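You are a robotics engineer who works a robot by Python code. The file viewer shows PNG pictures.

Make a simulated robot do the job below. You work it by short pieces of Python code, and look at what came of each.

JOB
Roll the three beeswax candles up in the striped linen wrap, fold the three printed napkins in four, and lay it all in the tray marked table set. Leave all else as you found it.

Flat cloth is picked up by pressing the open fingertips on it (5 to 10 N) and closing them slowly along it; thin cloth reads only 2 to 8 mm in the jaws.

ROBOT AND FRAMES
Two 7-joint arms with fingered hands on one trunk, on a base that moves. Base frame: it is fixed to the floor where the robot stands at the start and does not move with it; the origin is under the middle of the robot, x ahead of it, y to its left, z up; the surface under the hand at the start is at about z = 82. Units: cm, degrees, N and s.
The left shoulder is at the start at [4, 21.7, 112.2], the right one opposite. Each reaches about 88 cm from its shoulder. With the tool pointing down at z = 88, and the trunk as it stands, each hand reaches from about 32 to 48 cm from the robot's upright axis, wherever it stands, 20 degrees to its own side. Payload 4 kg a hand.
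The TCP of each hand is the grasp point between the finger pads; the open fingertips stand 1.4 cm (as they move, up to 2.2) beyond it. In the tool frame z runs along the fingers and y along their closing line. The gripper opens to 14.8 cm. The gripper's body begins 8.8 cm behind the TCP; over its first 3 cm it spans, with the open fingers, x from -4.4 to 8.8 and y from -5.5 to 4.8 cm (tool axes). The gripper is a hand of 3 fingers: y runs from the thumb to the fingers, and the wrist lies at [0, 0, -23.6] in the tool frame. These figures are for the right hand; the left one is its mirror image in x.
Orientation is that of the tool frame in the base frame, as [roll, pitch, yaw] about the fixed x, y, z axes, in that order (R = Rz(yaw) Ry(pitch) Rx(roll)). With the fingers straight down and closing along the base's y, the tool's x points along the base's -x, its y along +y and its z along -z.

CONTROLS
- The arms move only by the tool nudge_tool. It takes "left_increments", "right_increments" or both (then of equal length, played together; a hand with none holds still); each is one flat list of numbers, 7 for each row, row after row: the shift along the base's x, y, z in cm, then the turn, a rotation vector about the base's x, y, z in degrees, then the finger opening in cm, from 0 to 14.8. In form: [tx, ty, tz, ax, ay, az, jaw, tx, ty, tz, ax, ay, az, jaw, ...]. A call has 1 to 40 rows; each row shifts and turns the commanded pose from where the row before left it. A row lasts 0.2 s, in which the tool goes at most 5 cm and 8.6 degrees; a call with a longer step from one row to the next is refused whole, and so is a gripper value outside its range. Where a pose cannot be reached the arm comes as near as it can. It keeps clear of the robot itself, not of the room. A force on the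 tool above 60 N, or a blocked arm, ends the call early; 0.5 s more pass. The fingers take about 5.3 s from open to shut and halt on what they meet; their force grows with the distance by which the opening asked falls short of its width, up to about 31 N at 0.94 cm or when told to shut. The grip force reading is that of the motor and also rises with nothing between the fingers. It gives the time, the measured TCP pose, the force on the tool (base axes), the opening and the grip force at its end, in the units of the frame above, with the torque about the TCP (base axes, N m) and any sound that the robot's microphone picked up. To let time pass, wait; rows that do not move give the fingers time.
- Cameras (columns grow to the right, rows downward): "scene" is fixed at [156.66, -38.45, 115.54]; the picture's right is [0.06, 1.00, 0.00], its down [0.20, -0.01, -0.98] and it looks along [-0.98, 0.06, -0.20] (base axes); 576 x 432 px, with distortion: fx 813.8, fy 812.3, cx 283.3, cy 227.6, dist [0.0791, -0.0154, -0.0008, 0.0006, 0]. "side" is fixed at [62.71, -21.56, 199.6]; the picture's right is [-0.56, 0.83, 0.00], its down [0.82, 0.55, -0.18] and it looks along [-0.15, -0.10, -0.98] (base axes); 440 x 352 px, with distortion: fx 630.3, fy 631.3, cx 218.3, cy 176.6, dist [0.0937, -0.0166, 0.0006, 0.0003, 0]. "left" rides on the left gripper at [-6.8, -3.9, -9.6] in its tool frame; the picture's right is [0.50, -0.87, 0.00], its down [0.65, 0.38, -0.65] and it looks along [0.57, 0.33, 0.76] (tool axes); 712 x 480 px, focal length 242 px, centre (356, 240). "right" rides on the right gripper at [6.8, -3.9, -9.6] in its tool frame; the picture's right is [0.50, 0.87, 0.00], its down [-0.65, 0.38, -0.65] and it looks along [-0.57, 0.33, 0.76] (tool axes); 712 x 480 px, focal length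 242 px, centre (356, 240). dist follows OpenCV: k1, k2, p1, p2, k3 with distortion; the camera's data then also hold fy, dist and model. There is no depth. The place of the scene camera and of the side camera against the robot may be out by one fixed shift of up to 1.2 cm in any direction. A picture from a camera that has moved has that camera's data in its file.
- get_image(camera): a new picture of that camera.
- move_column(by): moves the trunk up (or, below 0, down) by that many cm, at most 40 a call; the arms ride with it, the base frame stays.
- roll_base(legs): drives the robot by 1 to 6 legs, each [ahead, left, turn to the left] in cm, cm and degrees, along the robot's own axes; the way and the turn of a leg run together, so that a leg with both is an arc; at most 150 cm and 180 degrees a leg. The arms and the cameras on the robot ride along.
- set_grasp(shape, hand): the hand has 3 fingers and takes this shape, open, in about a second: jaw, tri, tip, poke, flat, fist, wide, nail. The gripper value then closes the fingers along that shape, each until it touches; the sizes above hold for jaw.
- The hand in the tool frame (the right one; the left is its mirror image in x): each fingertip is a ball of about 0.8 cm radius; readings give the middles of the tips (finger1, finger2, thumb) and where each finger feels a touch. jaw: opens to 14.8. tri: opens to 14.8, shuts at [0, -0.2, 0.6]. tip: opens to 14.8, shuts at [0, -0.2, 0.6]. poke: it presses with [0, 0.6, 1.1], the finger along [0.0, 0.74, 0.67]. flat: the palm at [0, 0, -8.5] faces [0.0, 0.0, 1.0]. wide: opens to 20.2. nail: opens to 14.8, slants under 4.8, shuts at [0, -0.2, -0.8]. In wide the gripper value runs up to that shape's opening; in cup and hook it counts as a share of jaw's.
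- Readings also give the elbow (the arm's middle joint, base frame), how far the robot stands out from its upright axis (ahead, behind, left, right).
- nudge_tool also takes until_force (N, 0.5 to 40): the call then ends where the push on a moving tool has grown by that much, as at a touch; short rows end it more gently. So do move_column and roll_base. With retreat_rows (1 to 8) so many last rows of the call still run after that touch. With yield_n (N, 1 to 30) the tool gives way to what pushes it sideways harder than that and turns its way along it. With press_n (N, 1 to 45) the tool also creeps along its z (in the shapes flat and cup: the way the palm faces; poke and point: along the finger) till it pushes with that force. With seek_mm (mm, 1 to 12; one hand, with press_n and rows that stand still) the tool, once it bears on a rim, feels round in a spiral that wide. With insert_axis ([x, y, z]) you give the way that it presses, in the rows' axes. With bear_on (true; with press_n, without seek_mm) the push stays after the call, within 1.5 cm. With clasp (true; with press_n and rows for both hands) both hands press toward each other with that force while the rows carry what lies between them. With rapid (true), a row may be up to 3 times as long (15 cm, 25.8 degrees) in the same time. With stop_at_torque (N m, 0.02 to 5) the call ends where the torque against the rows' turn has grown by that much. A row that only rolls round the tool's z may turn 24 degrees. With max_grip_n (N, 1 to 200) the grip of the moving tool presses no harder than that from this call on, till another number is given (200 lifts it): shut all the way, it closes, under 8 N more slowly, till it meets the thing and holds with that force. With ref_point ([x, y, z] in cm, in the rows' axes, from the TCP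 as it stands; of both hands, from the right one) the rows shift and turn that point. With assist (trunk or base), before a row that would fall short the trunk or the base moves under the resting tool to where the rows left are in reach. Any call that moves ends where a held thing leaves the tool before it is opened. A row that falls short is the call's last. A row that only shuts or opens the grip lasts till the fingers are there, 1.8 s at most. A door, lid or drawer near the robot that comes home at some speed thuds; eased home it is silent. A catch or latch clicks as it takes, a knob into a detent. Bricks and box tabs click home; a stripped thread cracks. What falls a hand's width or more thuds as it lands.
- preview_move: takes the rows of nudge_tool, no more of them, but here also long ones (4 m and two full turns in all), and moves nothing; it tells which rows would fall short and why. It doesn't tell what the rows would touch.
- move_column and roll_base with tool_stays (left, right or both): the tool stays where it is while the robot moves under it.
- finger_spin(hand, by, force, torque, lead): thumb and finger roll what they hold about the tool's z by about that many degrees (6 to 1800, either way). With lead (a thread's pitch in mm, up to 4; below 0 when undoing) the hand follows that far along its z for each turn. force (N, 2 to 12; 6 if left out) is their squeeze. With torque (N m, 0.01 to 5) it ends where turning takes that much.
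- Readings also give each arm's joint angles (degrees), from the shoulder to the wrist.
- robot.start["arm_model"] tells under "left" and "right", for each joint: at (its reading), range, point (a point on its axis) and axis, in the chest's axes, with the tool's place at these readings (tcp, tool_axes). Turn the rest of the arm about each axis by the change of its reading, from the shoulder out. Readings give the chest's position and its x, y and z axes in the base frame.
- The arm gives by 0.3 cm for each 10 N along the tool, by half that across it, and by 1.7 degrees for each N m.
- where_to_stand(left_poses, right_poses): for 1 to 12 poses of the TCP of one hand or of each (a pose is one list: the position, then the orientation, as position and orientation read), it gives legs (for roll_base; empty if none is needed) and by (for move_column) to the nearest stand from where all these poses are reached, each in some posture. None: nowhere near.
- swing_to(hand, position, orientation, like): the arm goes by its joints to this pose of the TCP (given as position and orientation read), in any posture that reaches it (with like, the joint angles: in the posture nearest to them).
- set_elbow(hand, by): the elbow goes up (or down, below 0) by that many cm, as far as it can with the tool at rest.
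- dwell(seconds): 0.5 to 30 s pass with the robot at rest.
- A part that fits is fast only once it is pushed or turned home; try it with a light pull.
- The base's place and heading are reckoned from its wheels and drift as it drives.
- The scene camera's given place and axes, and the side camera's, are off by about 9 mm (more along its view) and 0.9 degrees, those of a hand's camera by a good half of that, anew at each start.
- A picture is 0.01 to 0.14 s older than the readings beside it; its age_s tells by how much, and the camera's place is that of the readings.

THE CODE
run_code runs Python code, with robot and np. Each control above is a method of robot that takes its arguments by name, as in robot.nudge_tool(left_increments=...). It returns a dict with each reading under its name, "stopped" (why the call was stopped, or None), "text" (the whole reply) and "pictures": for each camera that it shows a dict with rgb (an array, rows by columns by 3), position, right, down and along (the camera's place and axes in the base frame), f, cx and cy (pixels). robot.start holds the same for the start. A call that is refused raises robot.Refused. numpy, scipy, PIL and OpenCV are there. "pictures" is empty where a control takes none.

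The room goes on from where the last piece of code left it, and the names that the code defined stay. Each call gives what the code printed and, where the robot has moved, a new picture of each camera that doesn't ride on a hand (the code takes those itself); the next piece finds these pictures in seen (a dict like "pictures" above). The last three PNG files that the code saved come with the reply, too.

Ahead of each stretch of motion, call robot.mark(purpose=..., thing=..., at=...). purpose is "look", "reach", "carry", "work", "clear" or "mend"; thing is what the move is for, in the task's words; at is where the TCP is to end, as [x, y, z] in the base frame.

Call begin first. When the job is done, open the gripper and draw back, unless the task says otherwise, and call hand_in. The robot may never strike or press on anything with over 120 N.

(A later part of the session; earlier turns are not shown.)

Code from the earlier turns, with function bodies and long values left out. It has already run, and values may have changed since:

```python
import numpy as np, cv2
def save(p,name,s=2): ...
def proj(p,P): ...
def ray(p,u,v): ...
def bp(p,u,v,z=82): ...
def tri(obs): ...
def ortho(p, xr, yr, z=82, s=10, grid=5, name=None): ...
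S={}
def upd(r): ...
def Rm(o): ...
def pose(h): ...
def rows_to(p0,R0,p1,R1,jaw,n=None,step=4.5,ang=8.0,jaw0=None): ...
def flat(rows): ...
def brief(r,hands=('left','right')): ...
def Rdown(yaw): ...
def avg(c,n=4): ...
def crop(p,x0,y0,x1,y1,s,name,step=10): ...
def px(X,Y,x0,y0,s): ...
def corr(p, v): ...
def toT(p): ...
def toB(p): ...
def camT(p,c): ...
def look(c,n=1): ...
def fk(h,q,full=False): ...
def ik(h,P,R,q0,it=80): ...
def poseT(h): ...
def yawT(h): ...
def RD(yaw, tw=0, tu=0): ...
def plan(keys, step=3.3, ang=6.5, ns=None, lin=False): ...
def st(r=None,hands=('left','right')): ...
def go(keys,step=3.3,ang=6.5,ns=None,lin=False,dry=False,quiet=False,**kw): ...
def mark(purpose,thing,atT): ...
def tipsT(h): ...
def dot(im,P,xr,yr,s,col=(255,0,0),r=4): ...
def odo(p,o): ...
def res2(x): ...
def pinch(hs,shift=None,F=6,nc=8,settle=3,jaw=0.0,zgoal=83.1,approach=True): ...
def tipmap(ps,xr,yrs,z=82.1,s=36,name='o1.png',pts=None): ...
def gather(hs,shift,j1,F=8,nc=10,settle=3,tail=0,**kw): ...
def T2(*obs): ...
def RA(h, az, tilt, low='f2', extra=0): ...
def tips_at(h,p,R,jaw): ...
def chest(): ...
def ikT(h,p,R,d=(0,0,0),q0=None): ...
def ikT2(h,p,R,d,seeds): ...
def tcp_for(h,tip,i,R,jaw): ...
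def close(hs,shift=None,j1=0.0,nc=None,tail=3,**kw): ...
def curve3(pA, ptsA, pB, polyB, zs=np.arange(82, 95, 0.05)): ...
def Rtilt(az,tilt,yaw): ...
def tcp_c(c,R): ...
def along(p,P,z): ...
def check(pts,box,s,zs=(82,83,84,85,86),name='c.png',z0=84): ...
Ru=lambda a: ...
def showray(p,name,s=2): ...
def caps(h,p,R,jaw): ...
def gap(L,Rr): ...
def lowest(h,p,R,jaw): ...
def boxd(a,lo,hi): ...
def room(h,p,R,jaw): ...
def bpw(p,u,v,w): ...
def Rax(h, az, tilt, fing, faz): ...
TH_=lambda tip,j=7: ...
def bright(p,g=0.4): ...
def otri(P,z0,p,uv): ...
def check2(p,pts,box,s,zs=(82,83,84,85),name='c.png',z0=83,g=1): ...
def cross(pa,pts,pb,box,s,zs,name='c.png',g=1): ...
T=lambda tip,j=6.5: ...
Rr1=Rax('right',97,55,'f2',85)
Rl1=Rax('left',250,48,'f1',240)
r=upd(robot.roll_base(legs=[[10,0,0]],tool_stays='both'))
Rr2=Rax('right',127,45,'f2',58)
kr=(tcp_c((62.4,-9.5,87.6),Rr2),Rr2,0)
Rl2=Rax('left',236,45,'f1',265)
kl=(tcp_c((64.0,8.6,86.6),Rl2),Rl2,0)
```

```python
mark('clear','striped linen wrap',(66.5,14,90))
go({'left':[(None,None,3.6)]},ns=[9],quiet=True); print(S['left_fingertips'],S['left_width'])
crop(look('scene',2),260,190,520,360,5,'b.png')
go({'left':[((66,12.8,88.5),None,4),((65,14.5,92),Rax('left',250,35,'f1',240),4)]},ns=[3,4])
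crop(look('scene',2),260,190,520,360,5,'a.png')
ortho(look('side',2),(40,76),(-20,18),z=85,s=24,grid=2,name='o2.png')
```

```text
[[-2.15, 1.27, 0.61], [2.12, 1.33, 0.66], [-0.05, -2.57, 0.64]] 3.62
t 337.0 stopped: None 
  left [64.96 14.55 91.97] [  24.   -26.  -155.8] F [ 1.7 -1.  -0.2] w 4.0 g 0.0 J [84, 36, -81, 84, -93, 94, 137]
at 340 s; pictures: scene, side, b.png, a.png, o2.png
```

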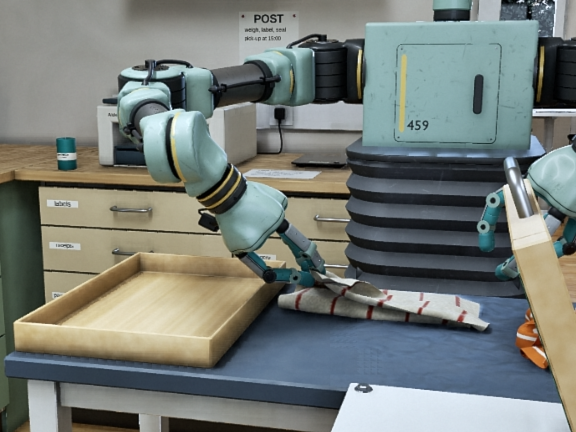

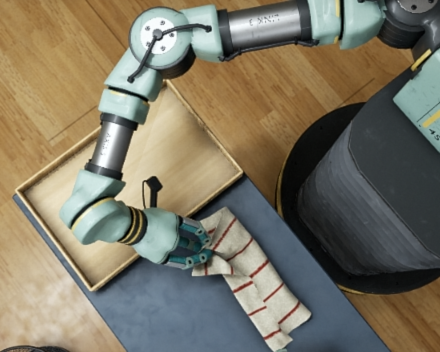

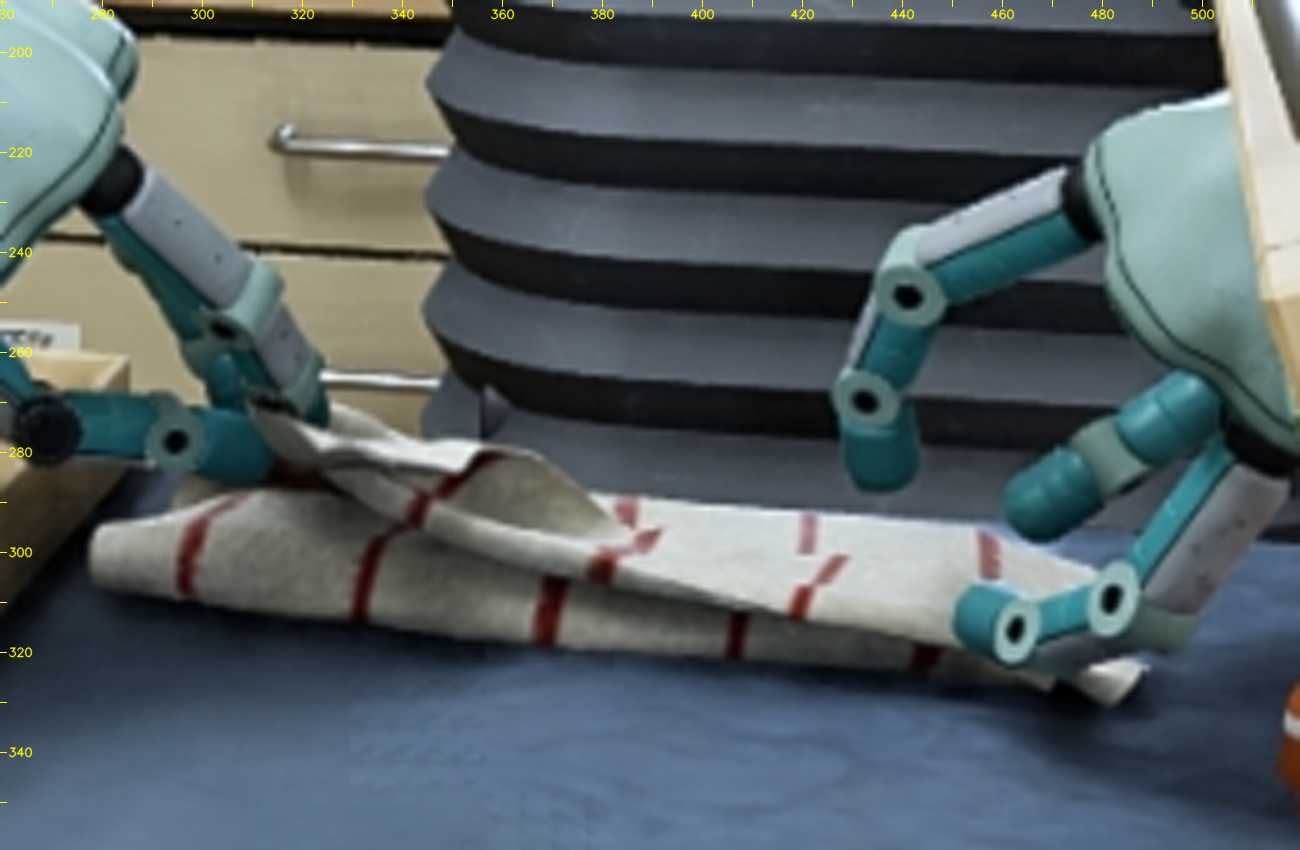

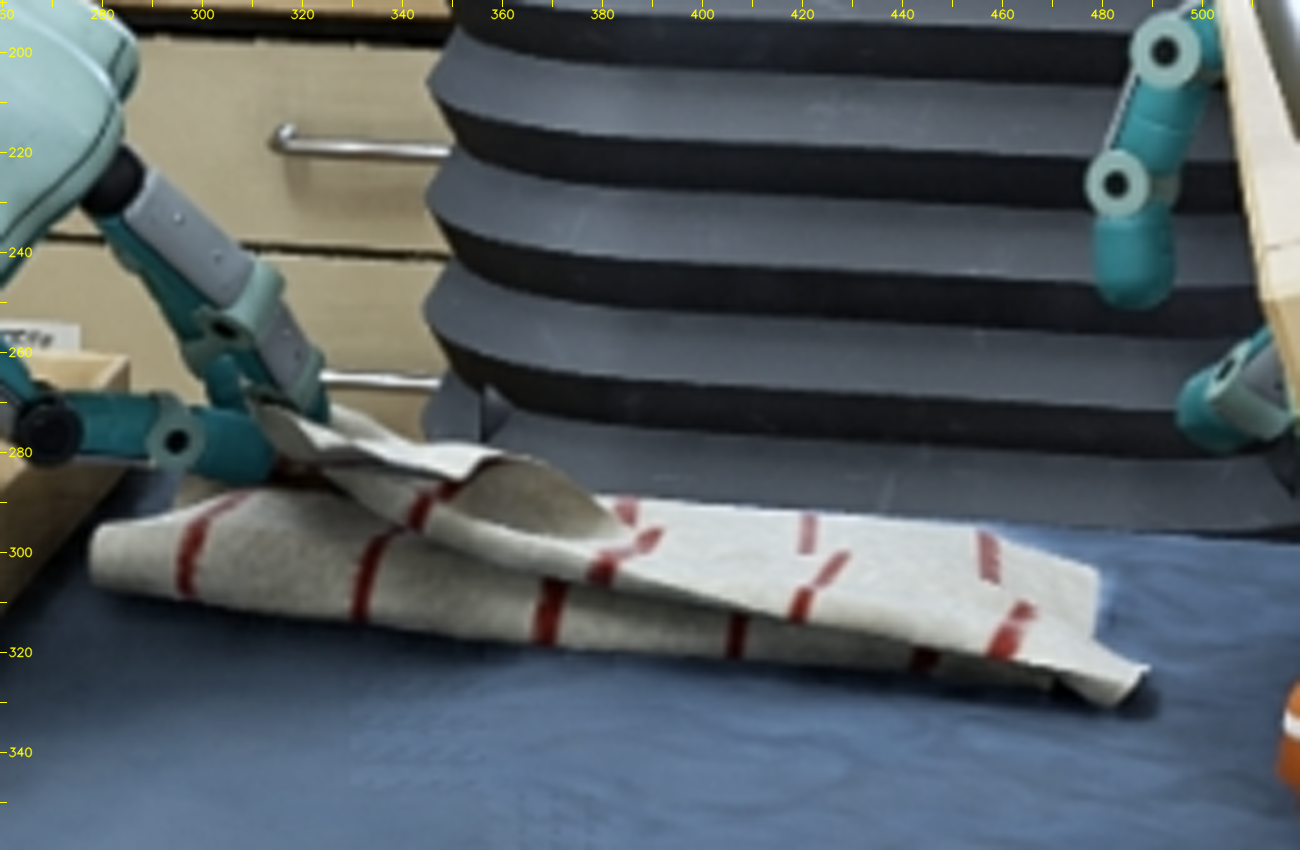

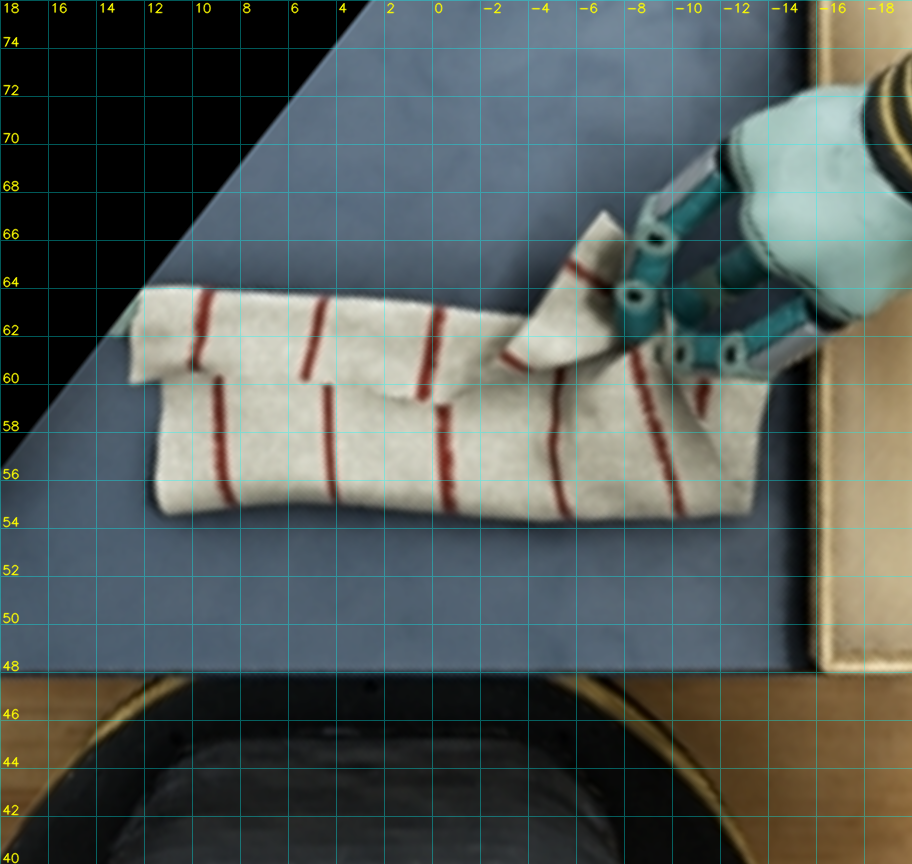

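```python
Rr3=Rax('right',120,40,'f2',50); kr=(tcp_c((62.4,-11.3,87.9),Rr3),Rr3,0)
RPl=Rax('left',90,8,'f1',268); TP=lambda tip,j=8:tcp_for('left',tip,0,RPl,j)
k1=(TP((59.6,1,90.5)),RPl,8); k2=(TP((59.0,-5.0,87.6)),RPl,8)
print(room('right',*kr),gap(k2,kr),gap((TP((64.5,-4,85)),RPl,8),kr), tips_at('left',*k2).round(1))
mark('work','striped linen wrap',TP((64.8,13,84.3)))
go({'right':[kr,(None,None,0)],'left':[k1,k2]},step=2.5)
crop(look('scene',2),260,190,520,360,5,'a.png')
ortho(look('side',2),(40,76),(-20,18),z=85,s=24,grid=2,name='o2.png')
save(look('left',1),'l.png',2)
```

```text
{'trayL': 1.27} (np.float64(2.83), [58.9, -7.6, 92.1]) (np.float64(1.53), [64.4, -6.6, 89.5]) [[59.  -5.  87.6]
 [63.4  2.  88.6]
 [55.1  2.3 88.6]]
t 343.5 stopped: None 
  right [ 62.59 -11.72  88.36] [39.5  6.3 22.5] F [0.7 0.7 1.7] w 0.0 g 14.7 J [85, 42, -92, 80, -82, 97, 72]
  left [59.22 -0.4  88.81] [  -4.1    6.6 -122.1] F [ 1.  -0.7  0.9] w 7.92 g 0.1 J [79, -1, -75, 86, -161, 145, 174]
at 347 s; pictures: scene, side, a.png, o2.png, l.png
```

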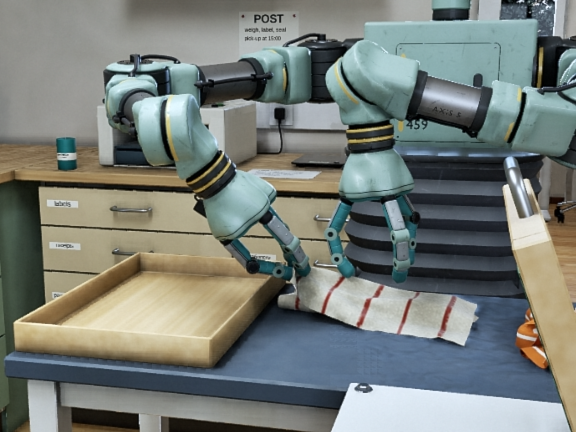

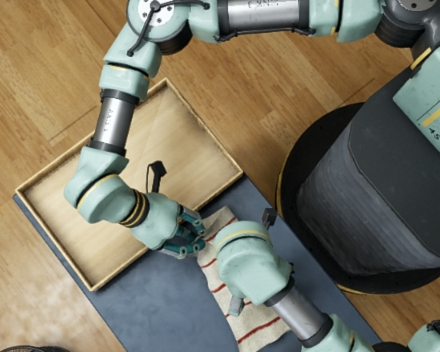

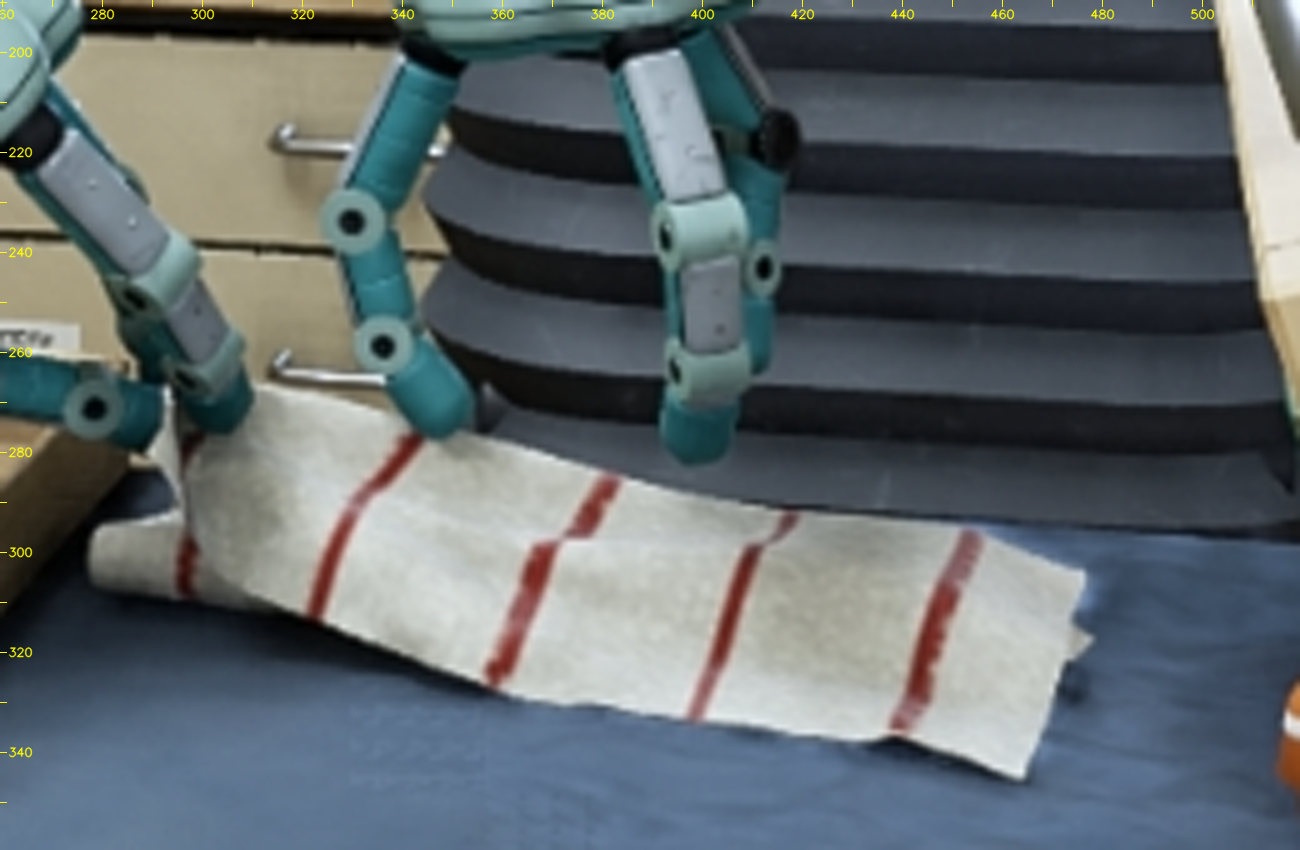

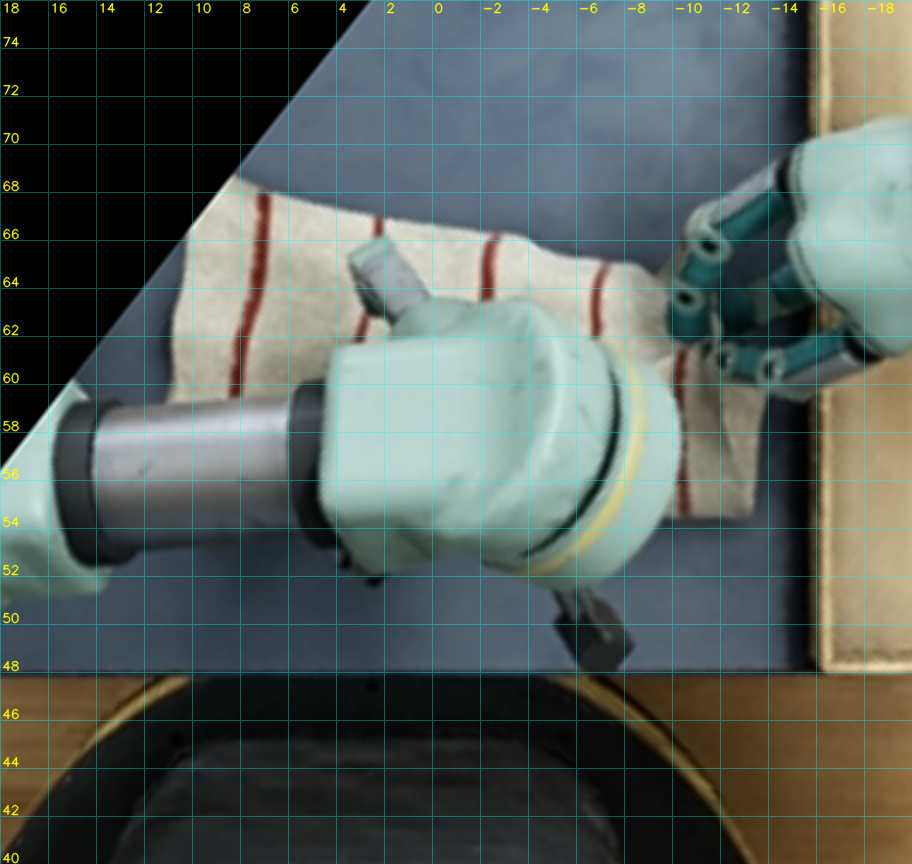

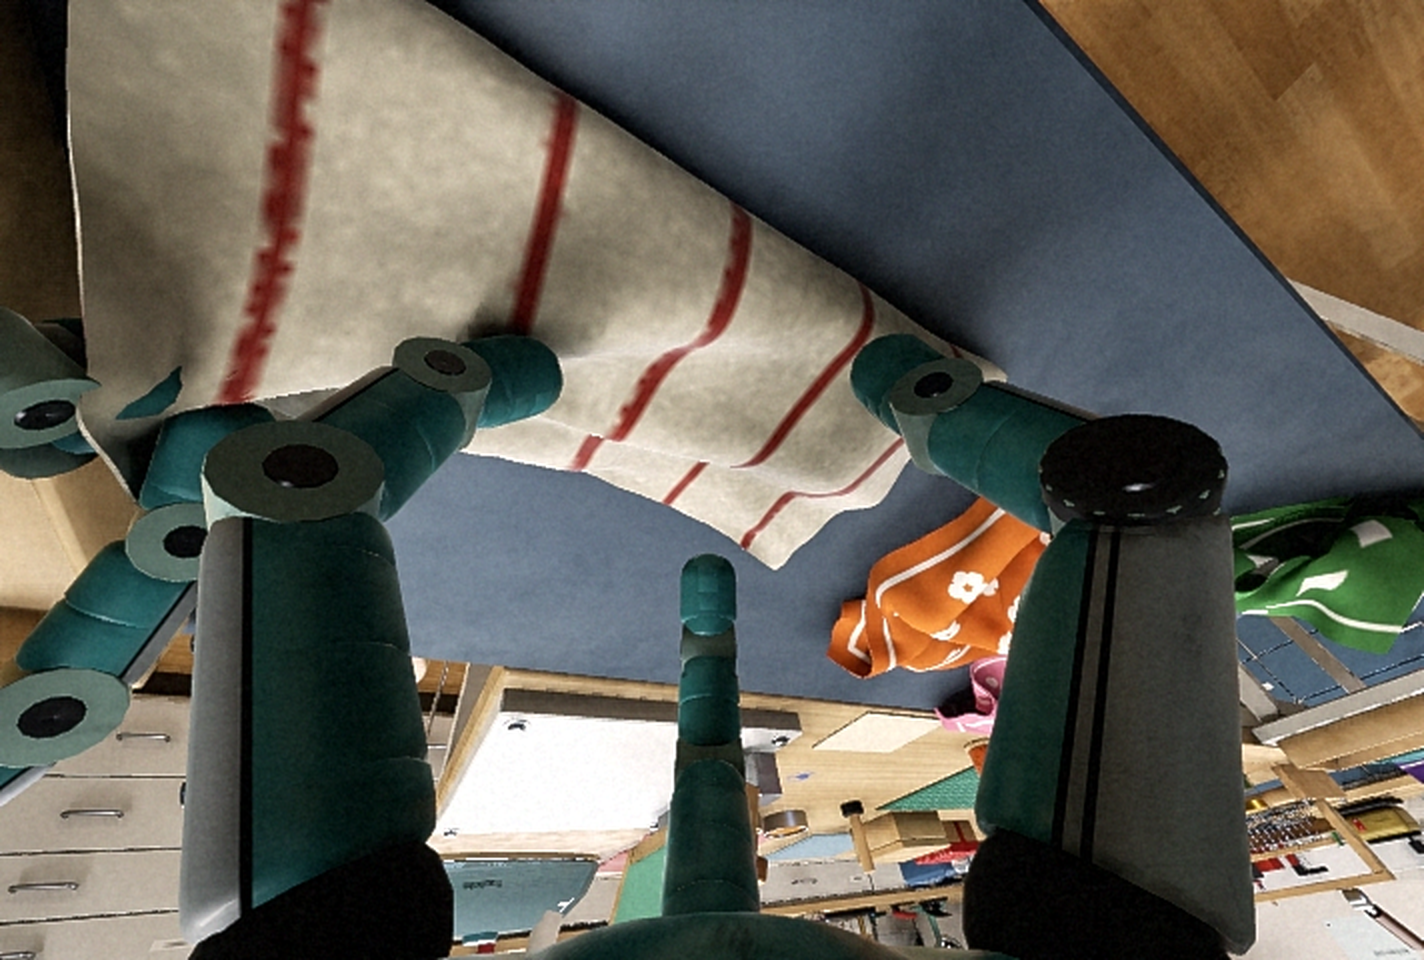

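```python
print(room('right',*poseT('right'),2.6))
mark('clear','striped linen wrap',(63,-13,92))
pR=poseT('right')[0]
go({'right':[(pR+[0,0,0.2],None,2.6),(pR+[1.3,-2.3,1.6],None,2.8),((63,-13,93),Rtilt(110,20,45),9)],
    'left':[((58.5,5,92.5),Rtilt(90,2,225),8),((57.5,10,94.5),Rtilt(270,4,210),8),((56,19,97),Rtilt(270,8,170),8)]},ns=[6,3,7])
crop(look('scene',2),240,190,520,360,5,'a.png')
ortho(look('side',2),(44,76),(-20,16),z=84,s=28,grid=1,name='o2.png')
save(look('right',1),'r.png',2)
```

```text
{'trayL': 0.7}
t 351.4 stopped: None 
  right [ 62.99 -12.93  93.  ] [18.4 -8.2 43.5] F [ 1.8 -0.6 -0.1] w 8.92 g 0.0 J [96, 44, -94, 95, -97, 95, 65]
  left [56.05 19.03 97.  ] [  8.    1.4 169.9] F [ 0.8 -0.7  1.4] w 7.92 g 0.2 J [86, 39, -68, 117, -127, 126, 114]
at 351 s; pictures: scene, side, a.png, o2.png, r.png
```

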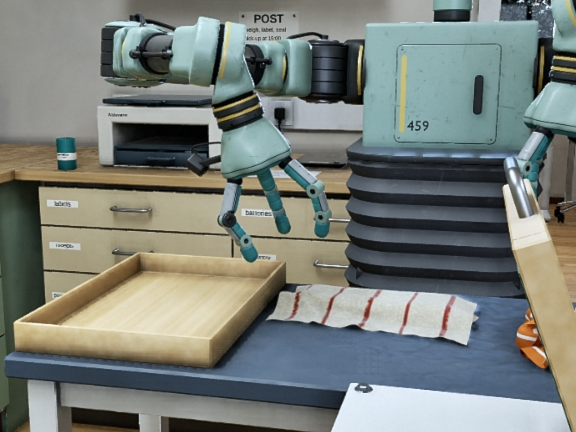

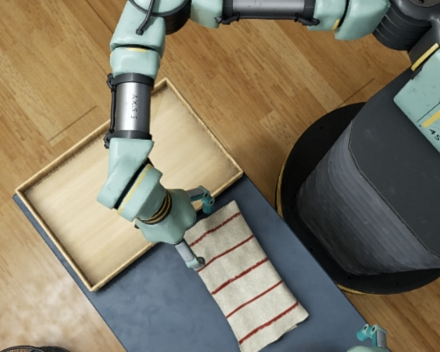

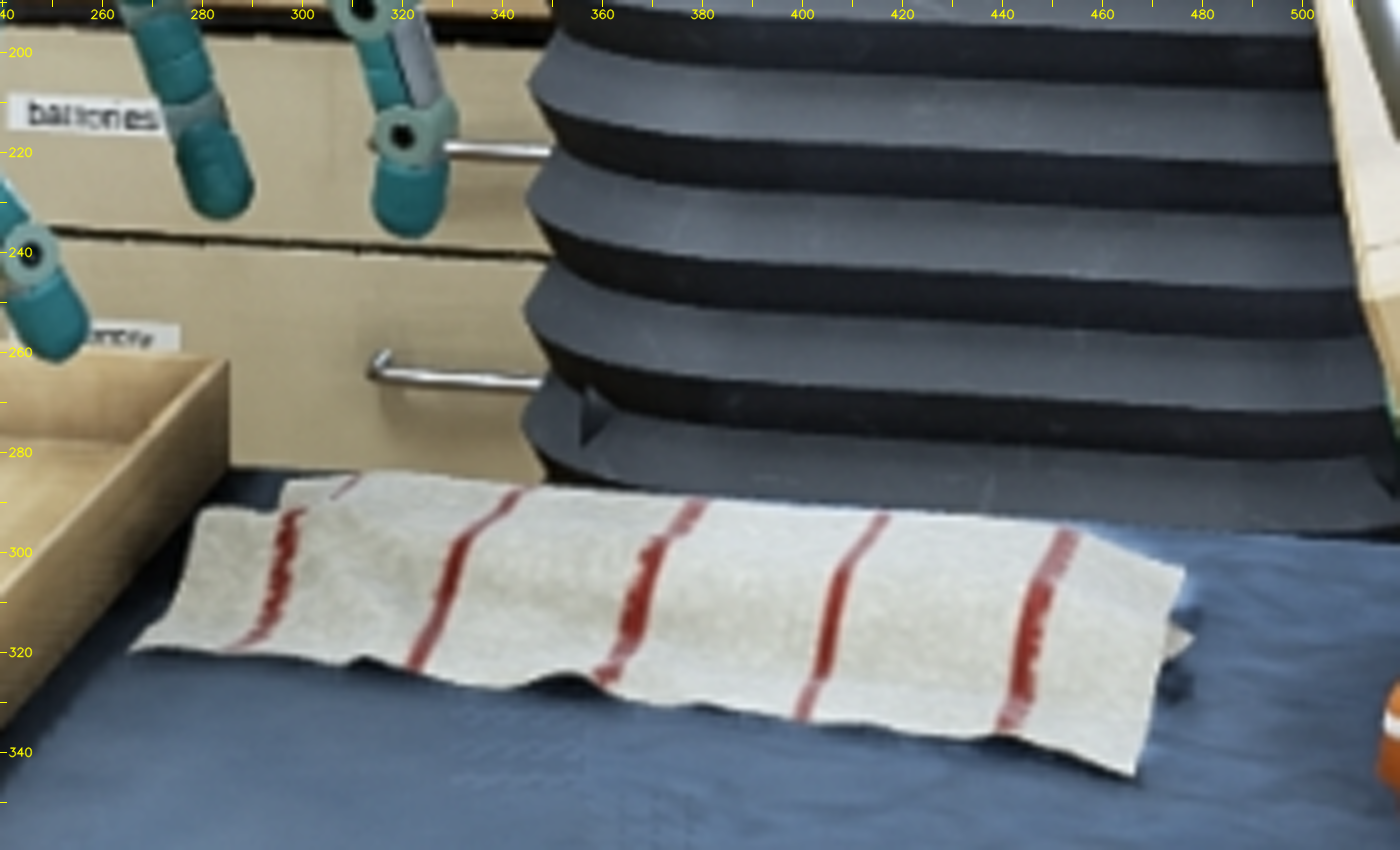

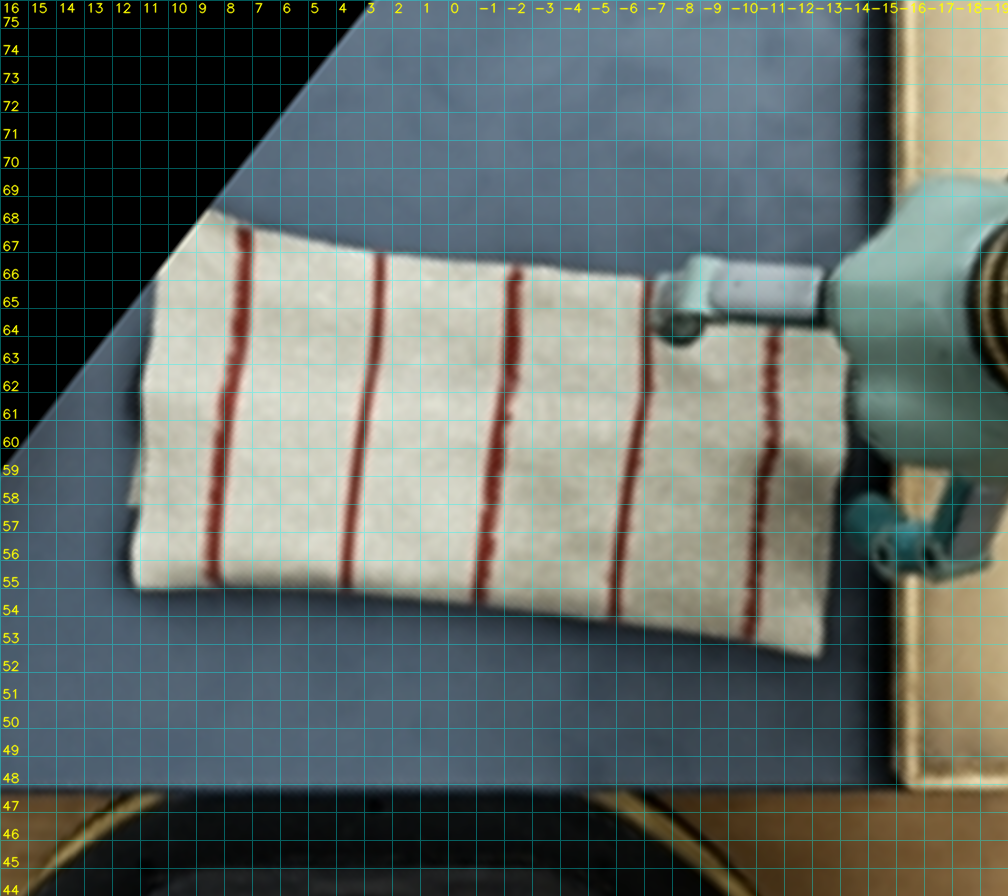

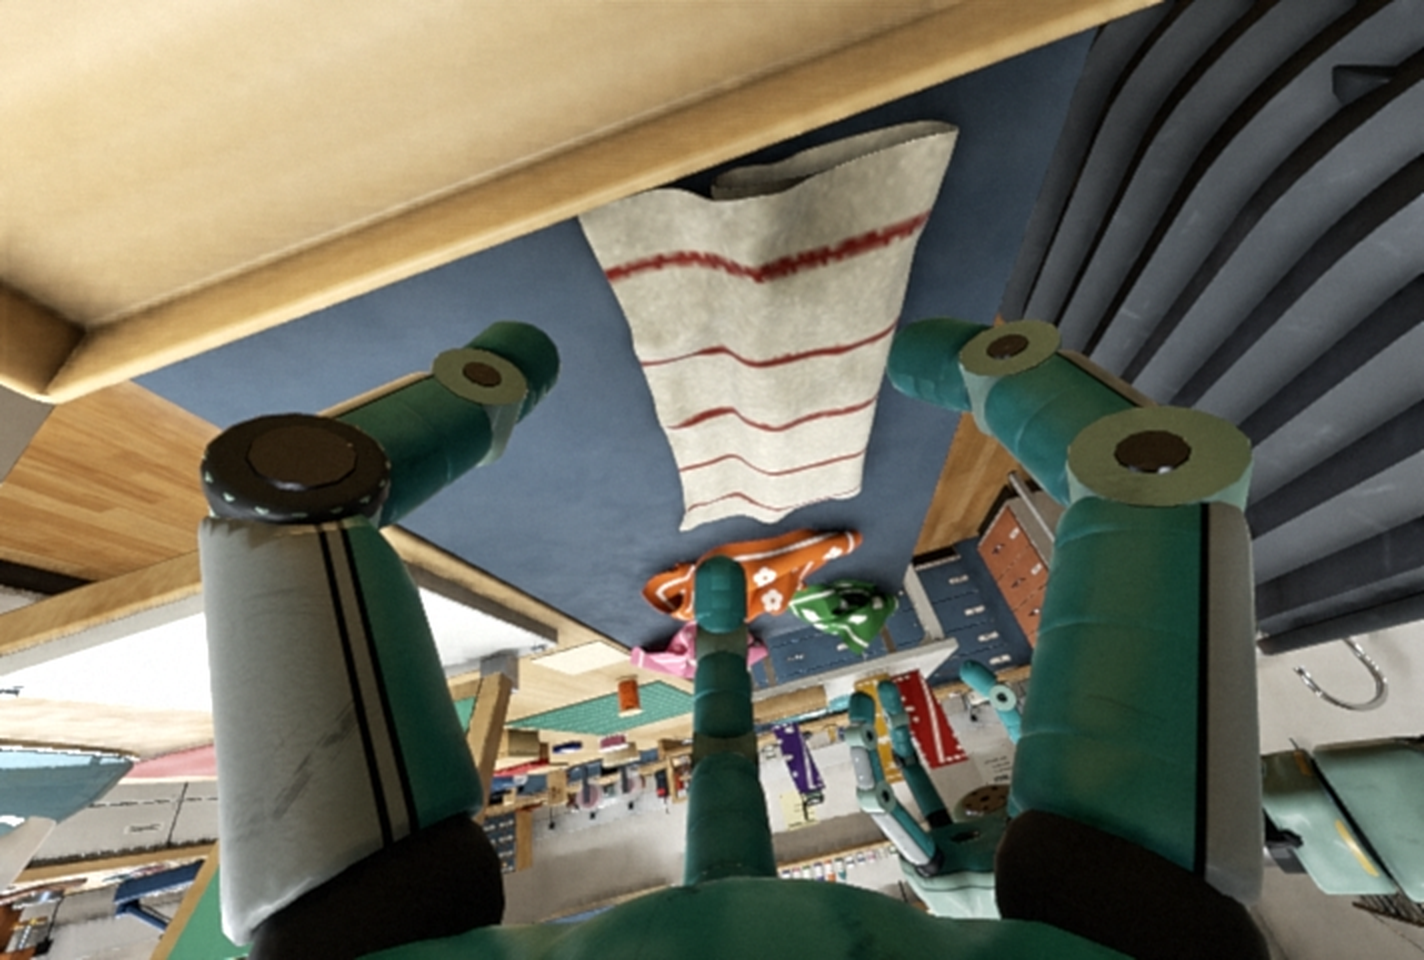

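```python
ps=look('scene',2); pt=look('side',2)
crop(ps,240,190,520,360,5,'a.png')
ortho(pt,(40,86),(-42,18),z=84,s=18,grid=2,name='o2.png')
```

```text
at 351 s; pictures: a.png, o2.png
```

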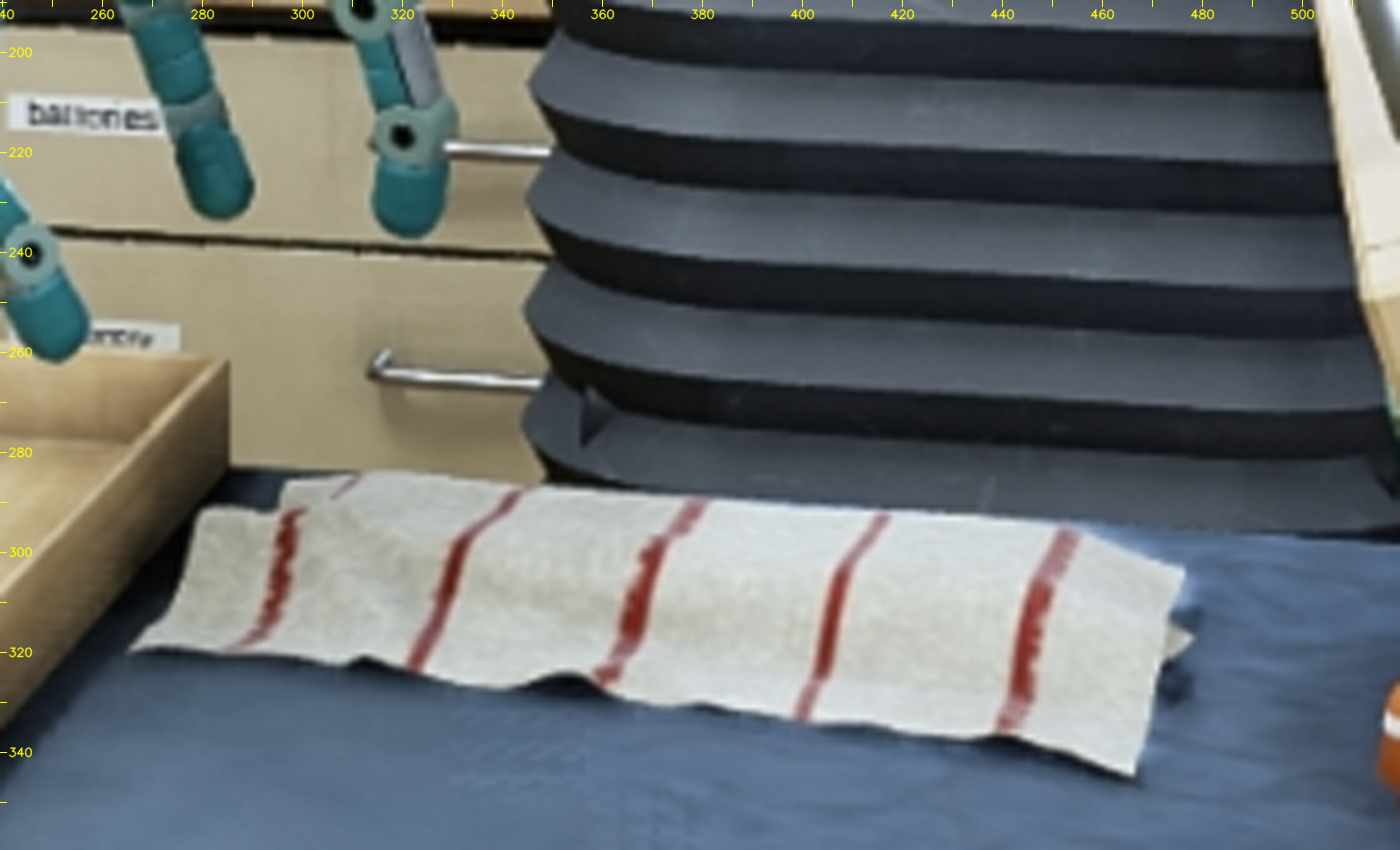

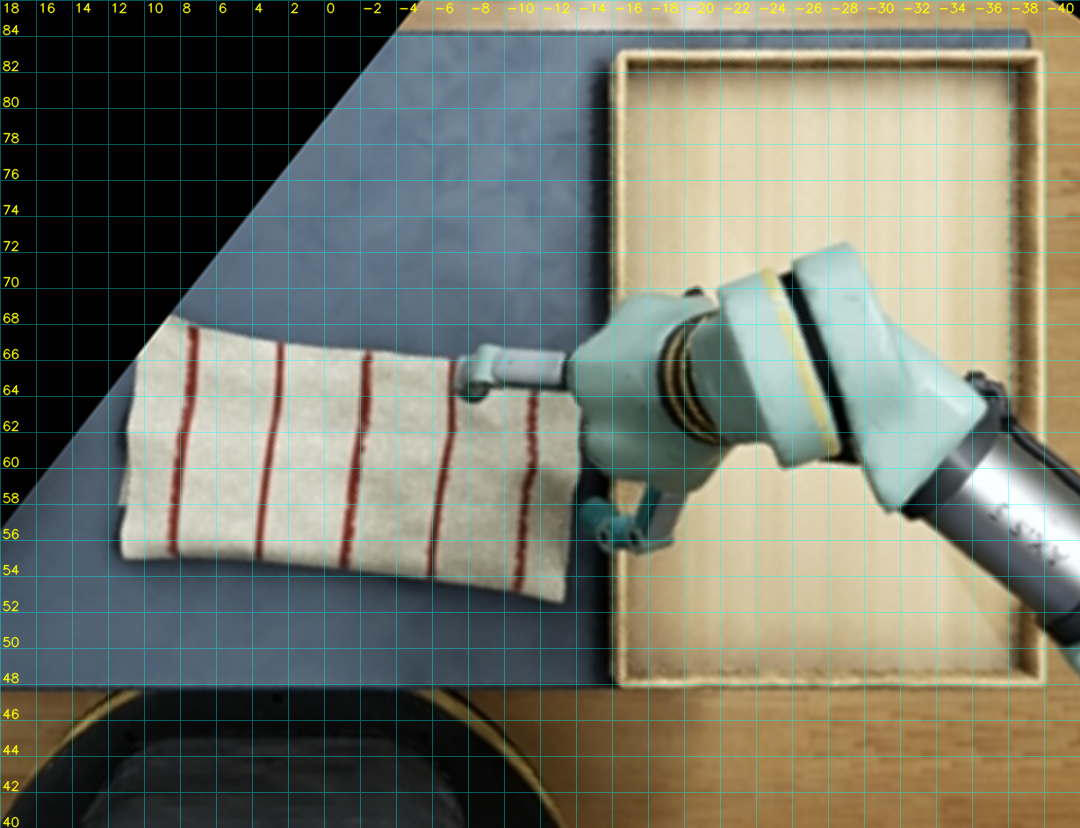

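```python
Rg=Rdown(84.3)
pg=np.array([56.45,-0.8,83.8])
print(tips_at('right',pg,Rg,14.5).round(1))
pL,RL=poseT('left')
print('gap',gap((pL,RL,8),(pg+[0,0,4],Rg,14.5)))
for u in (-33,-34,-34.5):
    print(u,tips_at('right',[65.5,u,84.4],Rdown(0),6.5).round(1).tolist(),room('right',[65.5,u,84.4],Rdown(0),6.5))
mark('reach','rolled-up wrap with the candles',pg)
r=go({'right':[((57.5,-3,90.5),Rtilt(110,4,78),13.0),(pg+[0,0,3.3],Rg,14.5)]},ns=[8,4])
print(tipsT('right').round(2))
pr=look('right',1); ps=look('scene',2)
save(pr,'r.png',2); crop(ps,240,190,520,360,5,'a.png')
```

```text
[[51.8 -7.3 83.2]
 [53.1  6.5 83.2]
 [64.5 -1.6 83.2]]
gap (np.float64(10.43), [51.5, 17.3, 96.6])
-33 [[62.0, -31.0, 83.8], [69.0, -31.0, 83.8], [65.5, -37.0, 83.8]] {'slab': 0.95, 'trayR': -0.3}
-34 [[62.0, -32.0, 83.8], [69.0, -32.0, 83.8], [65.5, -38.0, 83.8]] {'slab': 0.95, 'trayR': -0.9}
-34.5 [[62.0, -32.5, 83.8], [69.0, -32.5, 83.8], [65.5, -38.6, 83.8]] {'slab': 0.95, 'trayR': -0.85}
t 354.4 stopped: None 
  right [56.45 -0.75 87.14] [ 0.2  0.1 84.5] F [ 1.  -0.7 -0.8] w 14.52 g 0.1 J [99, 22, -104, 111, -114, 92, 65]
[[51.72 -7.32 86.58]
 [53.21  6.57 86.56]
 [64.42 -1.54 86.49]]
at 354 s; pictures: scene, side, r.png, a.png
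```

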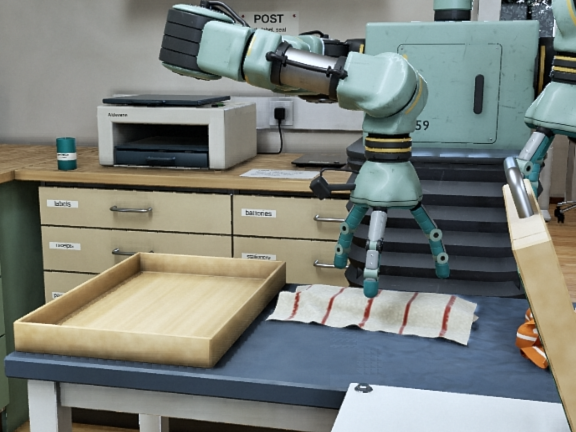

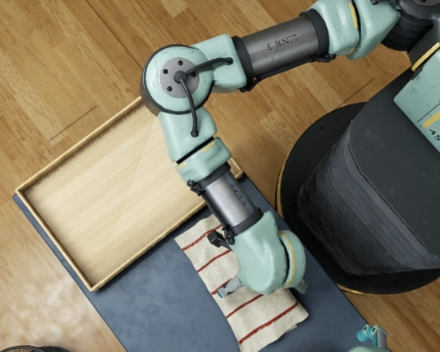

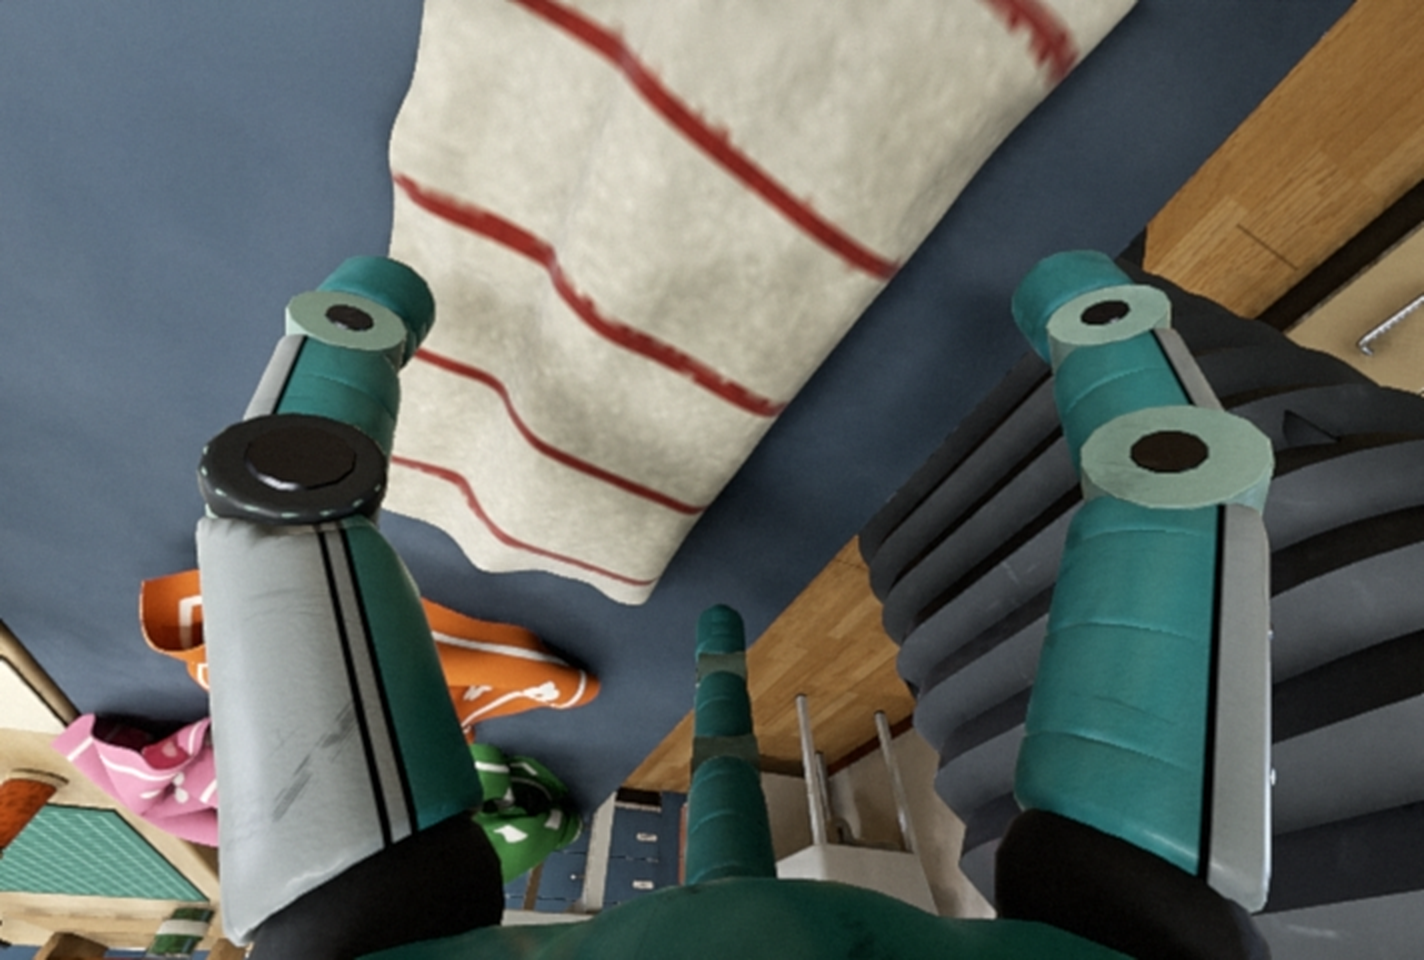

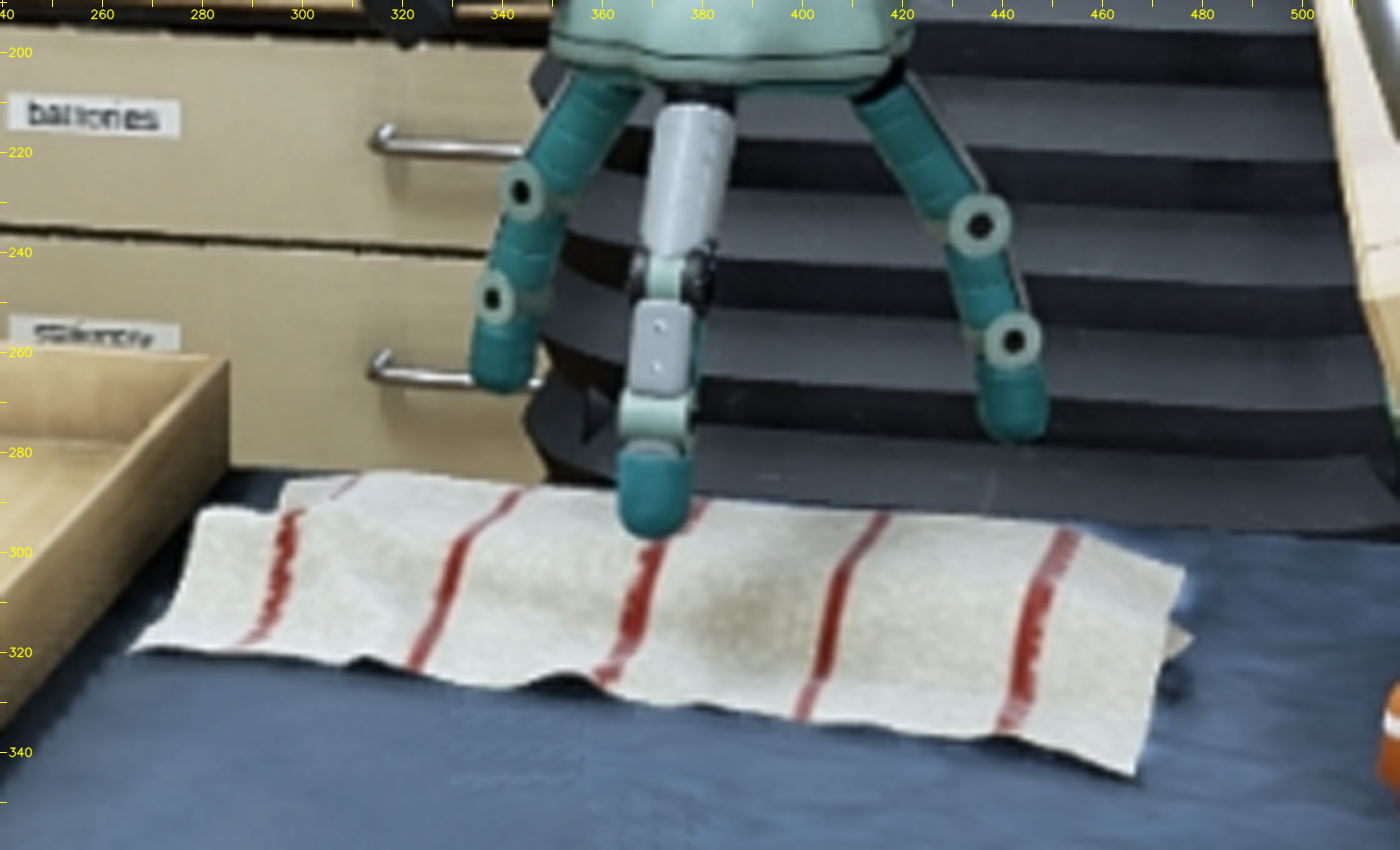

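```python
for n,(x,y) in {'n0':(1072,72),'n1':(897,272),'n2':(782,410),'n3':(702,513),'n4':(655,583),'k1':(625,55),'k2':(550,255),'k3':(497,387),'k4':(460,473),'h1':(395,180)}.items():
    print(n,[bp(pr,x/2,y/2,z).round(1).tolist() for z in (82.3,83.3,84.3)])
```

```text
n0 [[52.2, -11.0, 82.3], [52.7, -10.8, 83.3], [53.3, -10.5, 84.3]]
n1 [[53.0, -5.8, 82.3], [53.5, -5.9, 83.3], [54.0, -6.0, 84.3]]
n2 [[53.7, -0.3, 82.3], [54.1, -0.8, 83.3], [54.6, -1.3, 84.3]]
n3 [[54.2, 5.4, 82.3], [54.6, 4.5, 83.3], [55.0, 3.6, 84.3]]
n4 [[54.3, 10.6, 82.3], [54.7, 9.3, 83.3], [55.1, 8.1, 84.3]]
k1 [[61.6, -7.0, 82.3], [61.5, -7.0, 83.3], [61.4, -7.1, 84.3]]
k2 [[62.2, -2.1, 82.3], [62.0, -2.5, 83.3], [61.9, -2.9, 84.3]]
k3 [[62.8, 2.8, 82.3], [62.7, 2.1, 83.3], [62.5, 1.3, 84.3]]
k4 [[63.5, 7.2, 82.3], [63.3, 6.2, 83.3], [63.1, 5.1, 84.3]]
h1 [[66.1, -2.3, 82.3], [65.7, -2.6, 83.3], [65.3, -3.0, 84.3]]
at 354 s; pictures: none, as the robot has not moved
```

```python
mark('reach','rolled-up wrap with the candles',[57.3,-0.9,83.8])
r=go({'right':[((56.25,-0.8,83.8),Rg,14.5)]},ns=[4],until_force=6)
print(tipsT('right').round(2))
r=close(['right'],shift={'right':[0.75,-0.07,0]},j1=9.0,nc=11,max_grip_n=10)
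print(tipsT('right').round(2))
pr=look('right',1); ps=look('scene',2)
save(pr,'r.png',2); crop(ps,240,190,520,360,5,'a.png')
```

```text
t 356.2 stopped: None 
  right [56.25 -0.79 83.82] [-0.2  0.  84.6] F [ 1.4 -0.3  0.3] w 14.52 g 0.1 J [95, 22, -106, 111, -118, 90, 68]
[[51.54 -7.36 83.22]
 [53.01  6.53 83.23]
 [64.23 -1.56 83.23]]
t 362.3 stopped: None 
  right [56.95 -0.93 83.77] [-0.2  0.  84.5] F [ 0.1 -1.2  0.8] w 9.02 g 0.1 J [95, 22, -106, 110, -117, 90, 66]
right [[4.73, 2.66, 0.68], [-4.69, 2.74, 0.63], [-0.03, -5.29, 0.66]] [[4.67, 2.0, 0.77], None, None] [56.92 -0.93 83.11]
[[53.85 -5.38 83.08]
 [54.68  4.   83.13]
 [62.22 -1.4  83.13]]
at 362 s; pictures: scene, side, r.png, a.png
```

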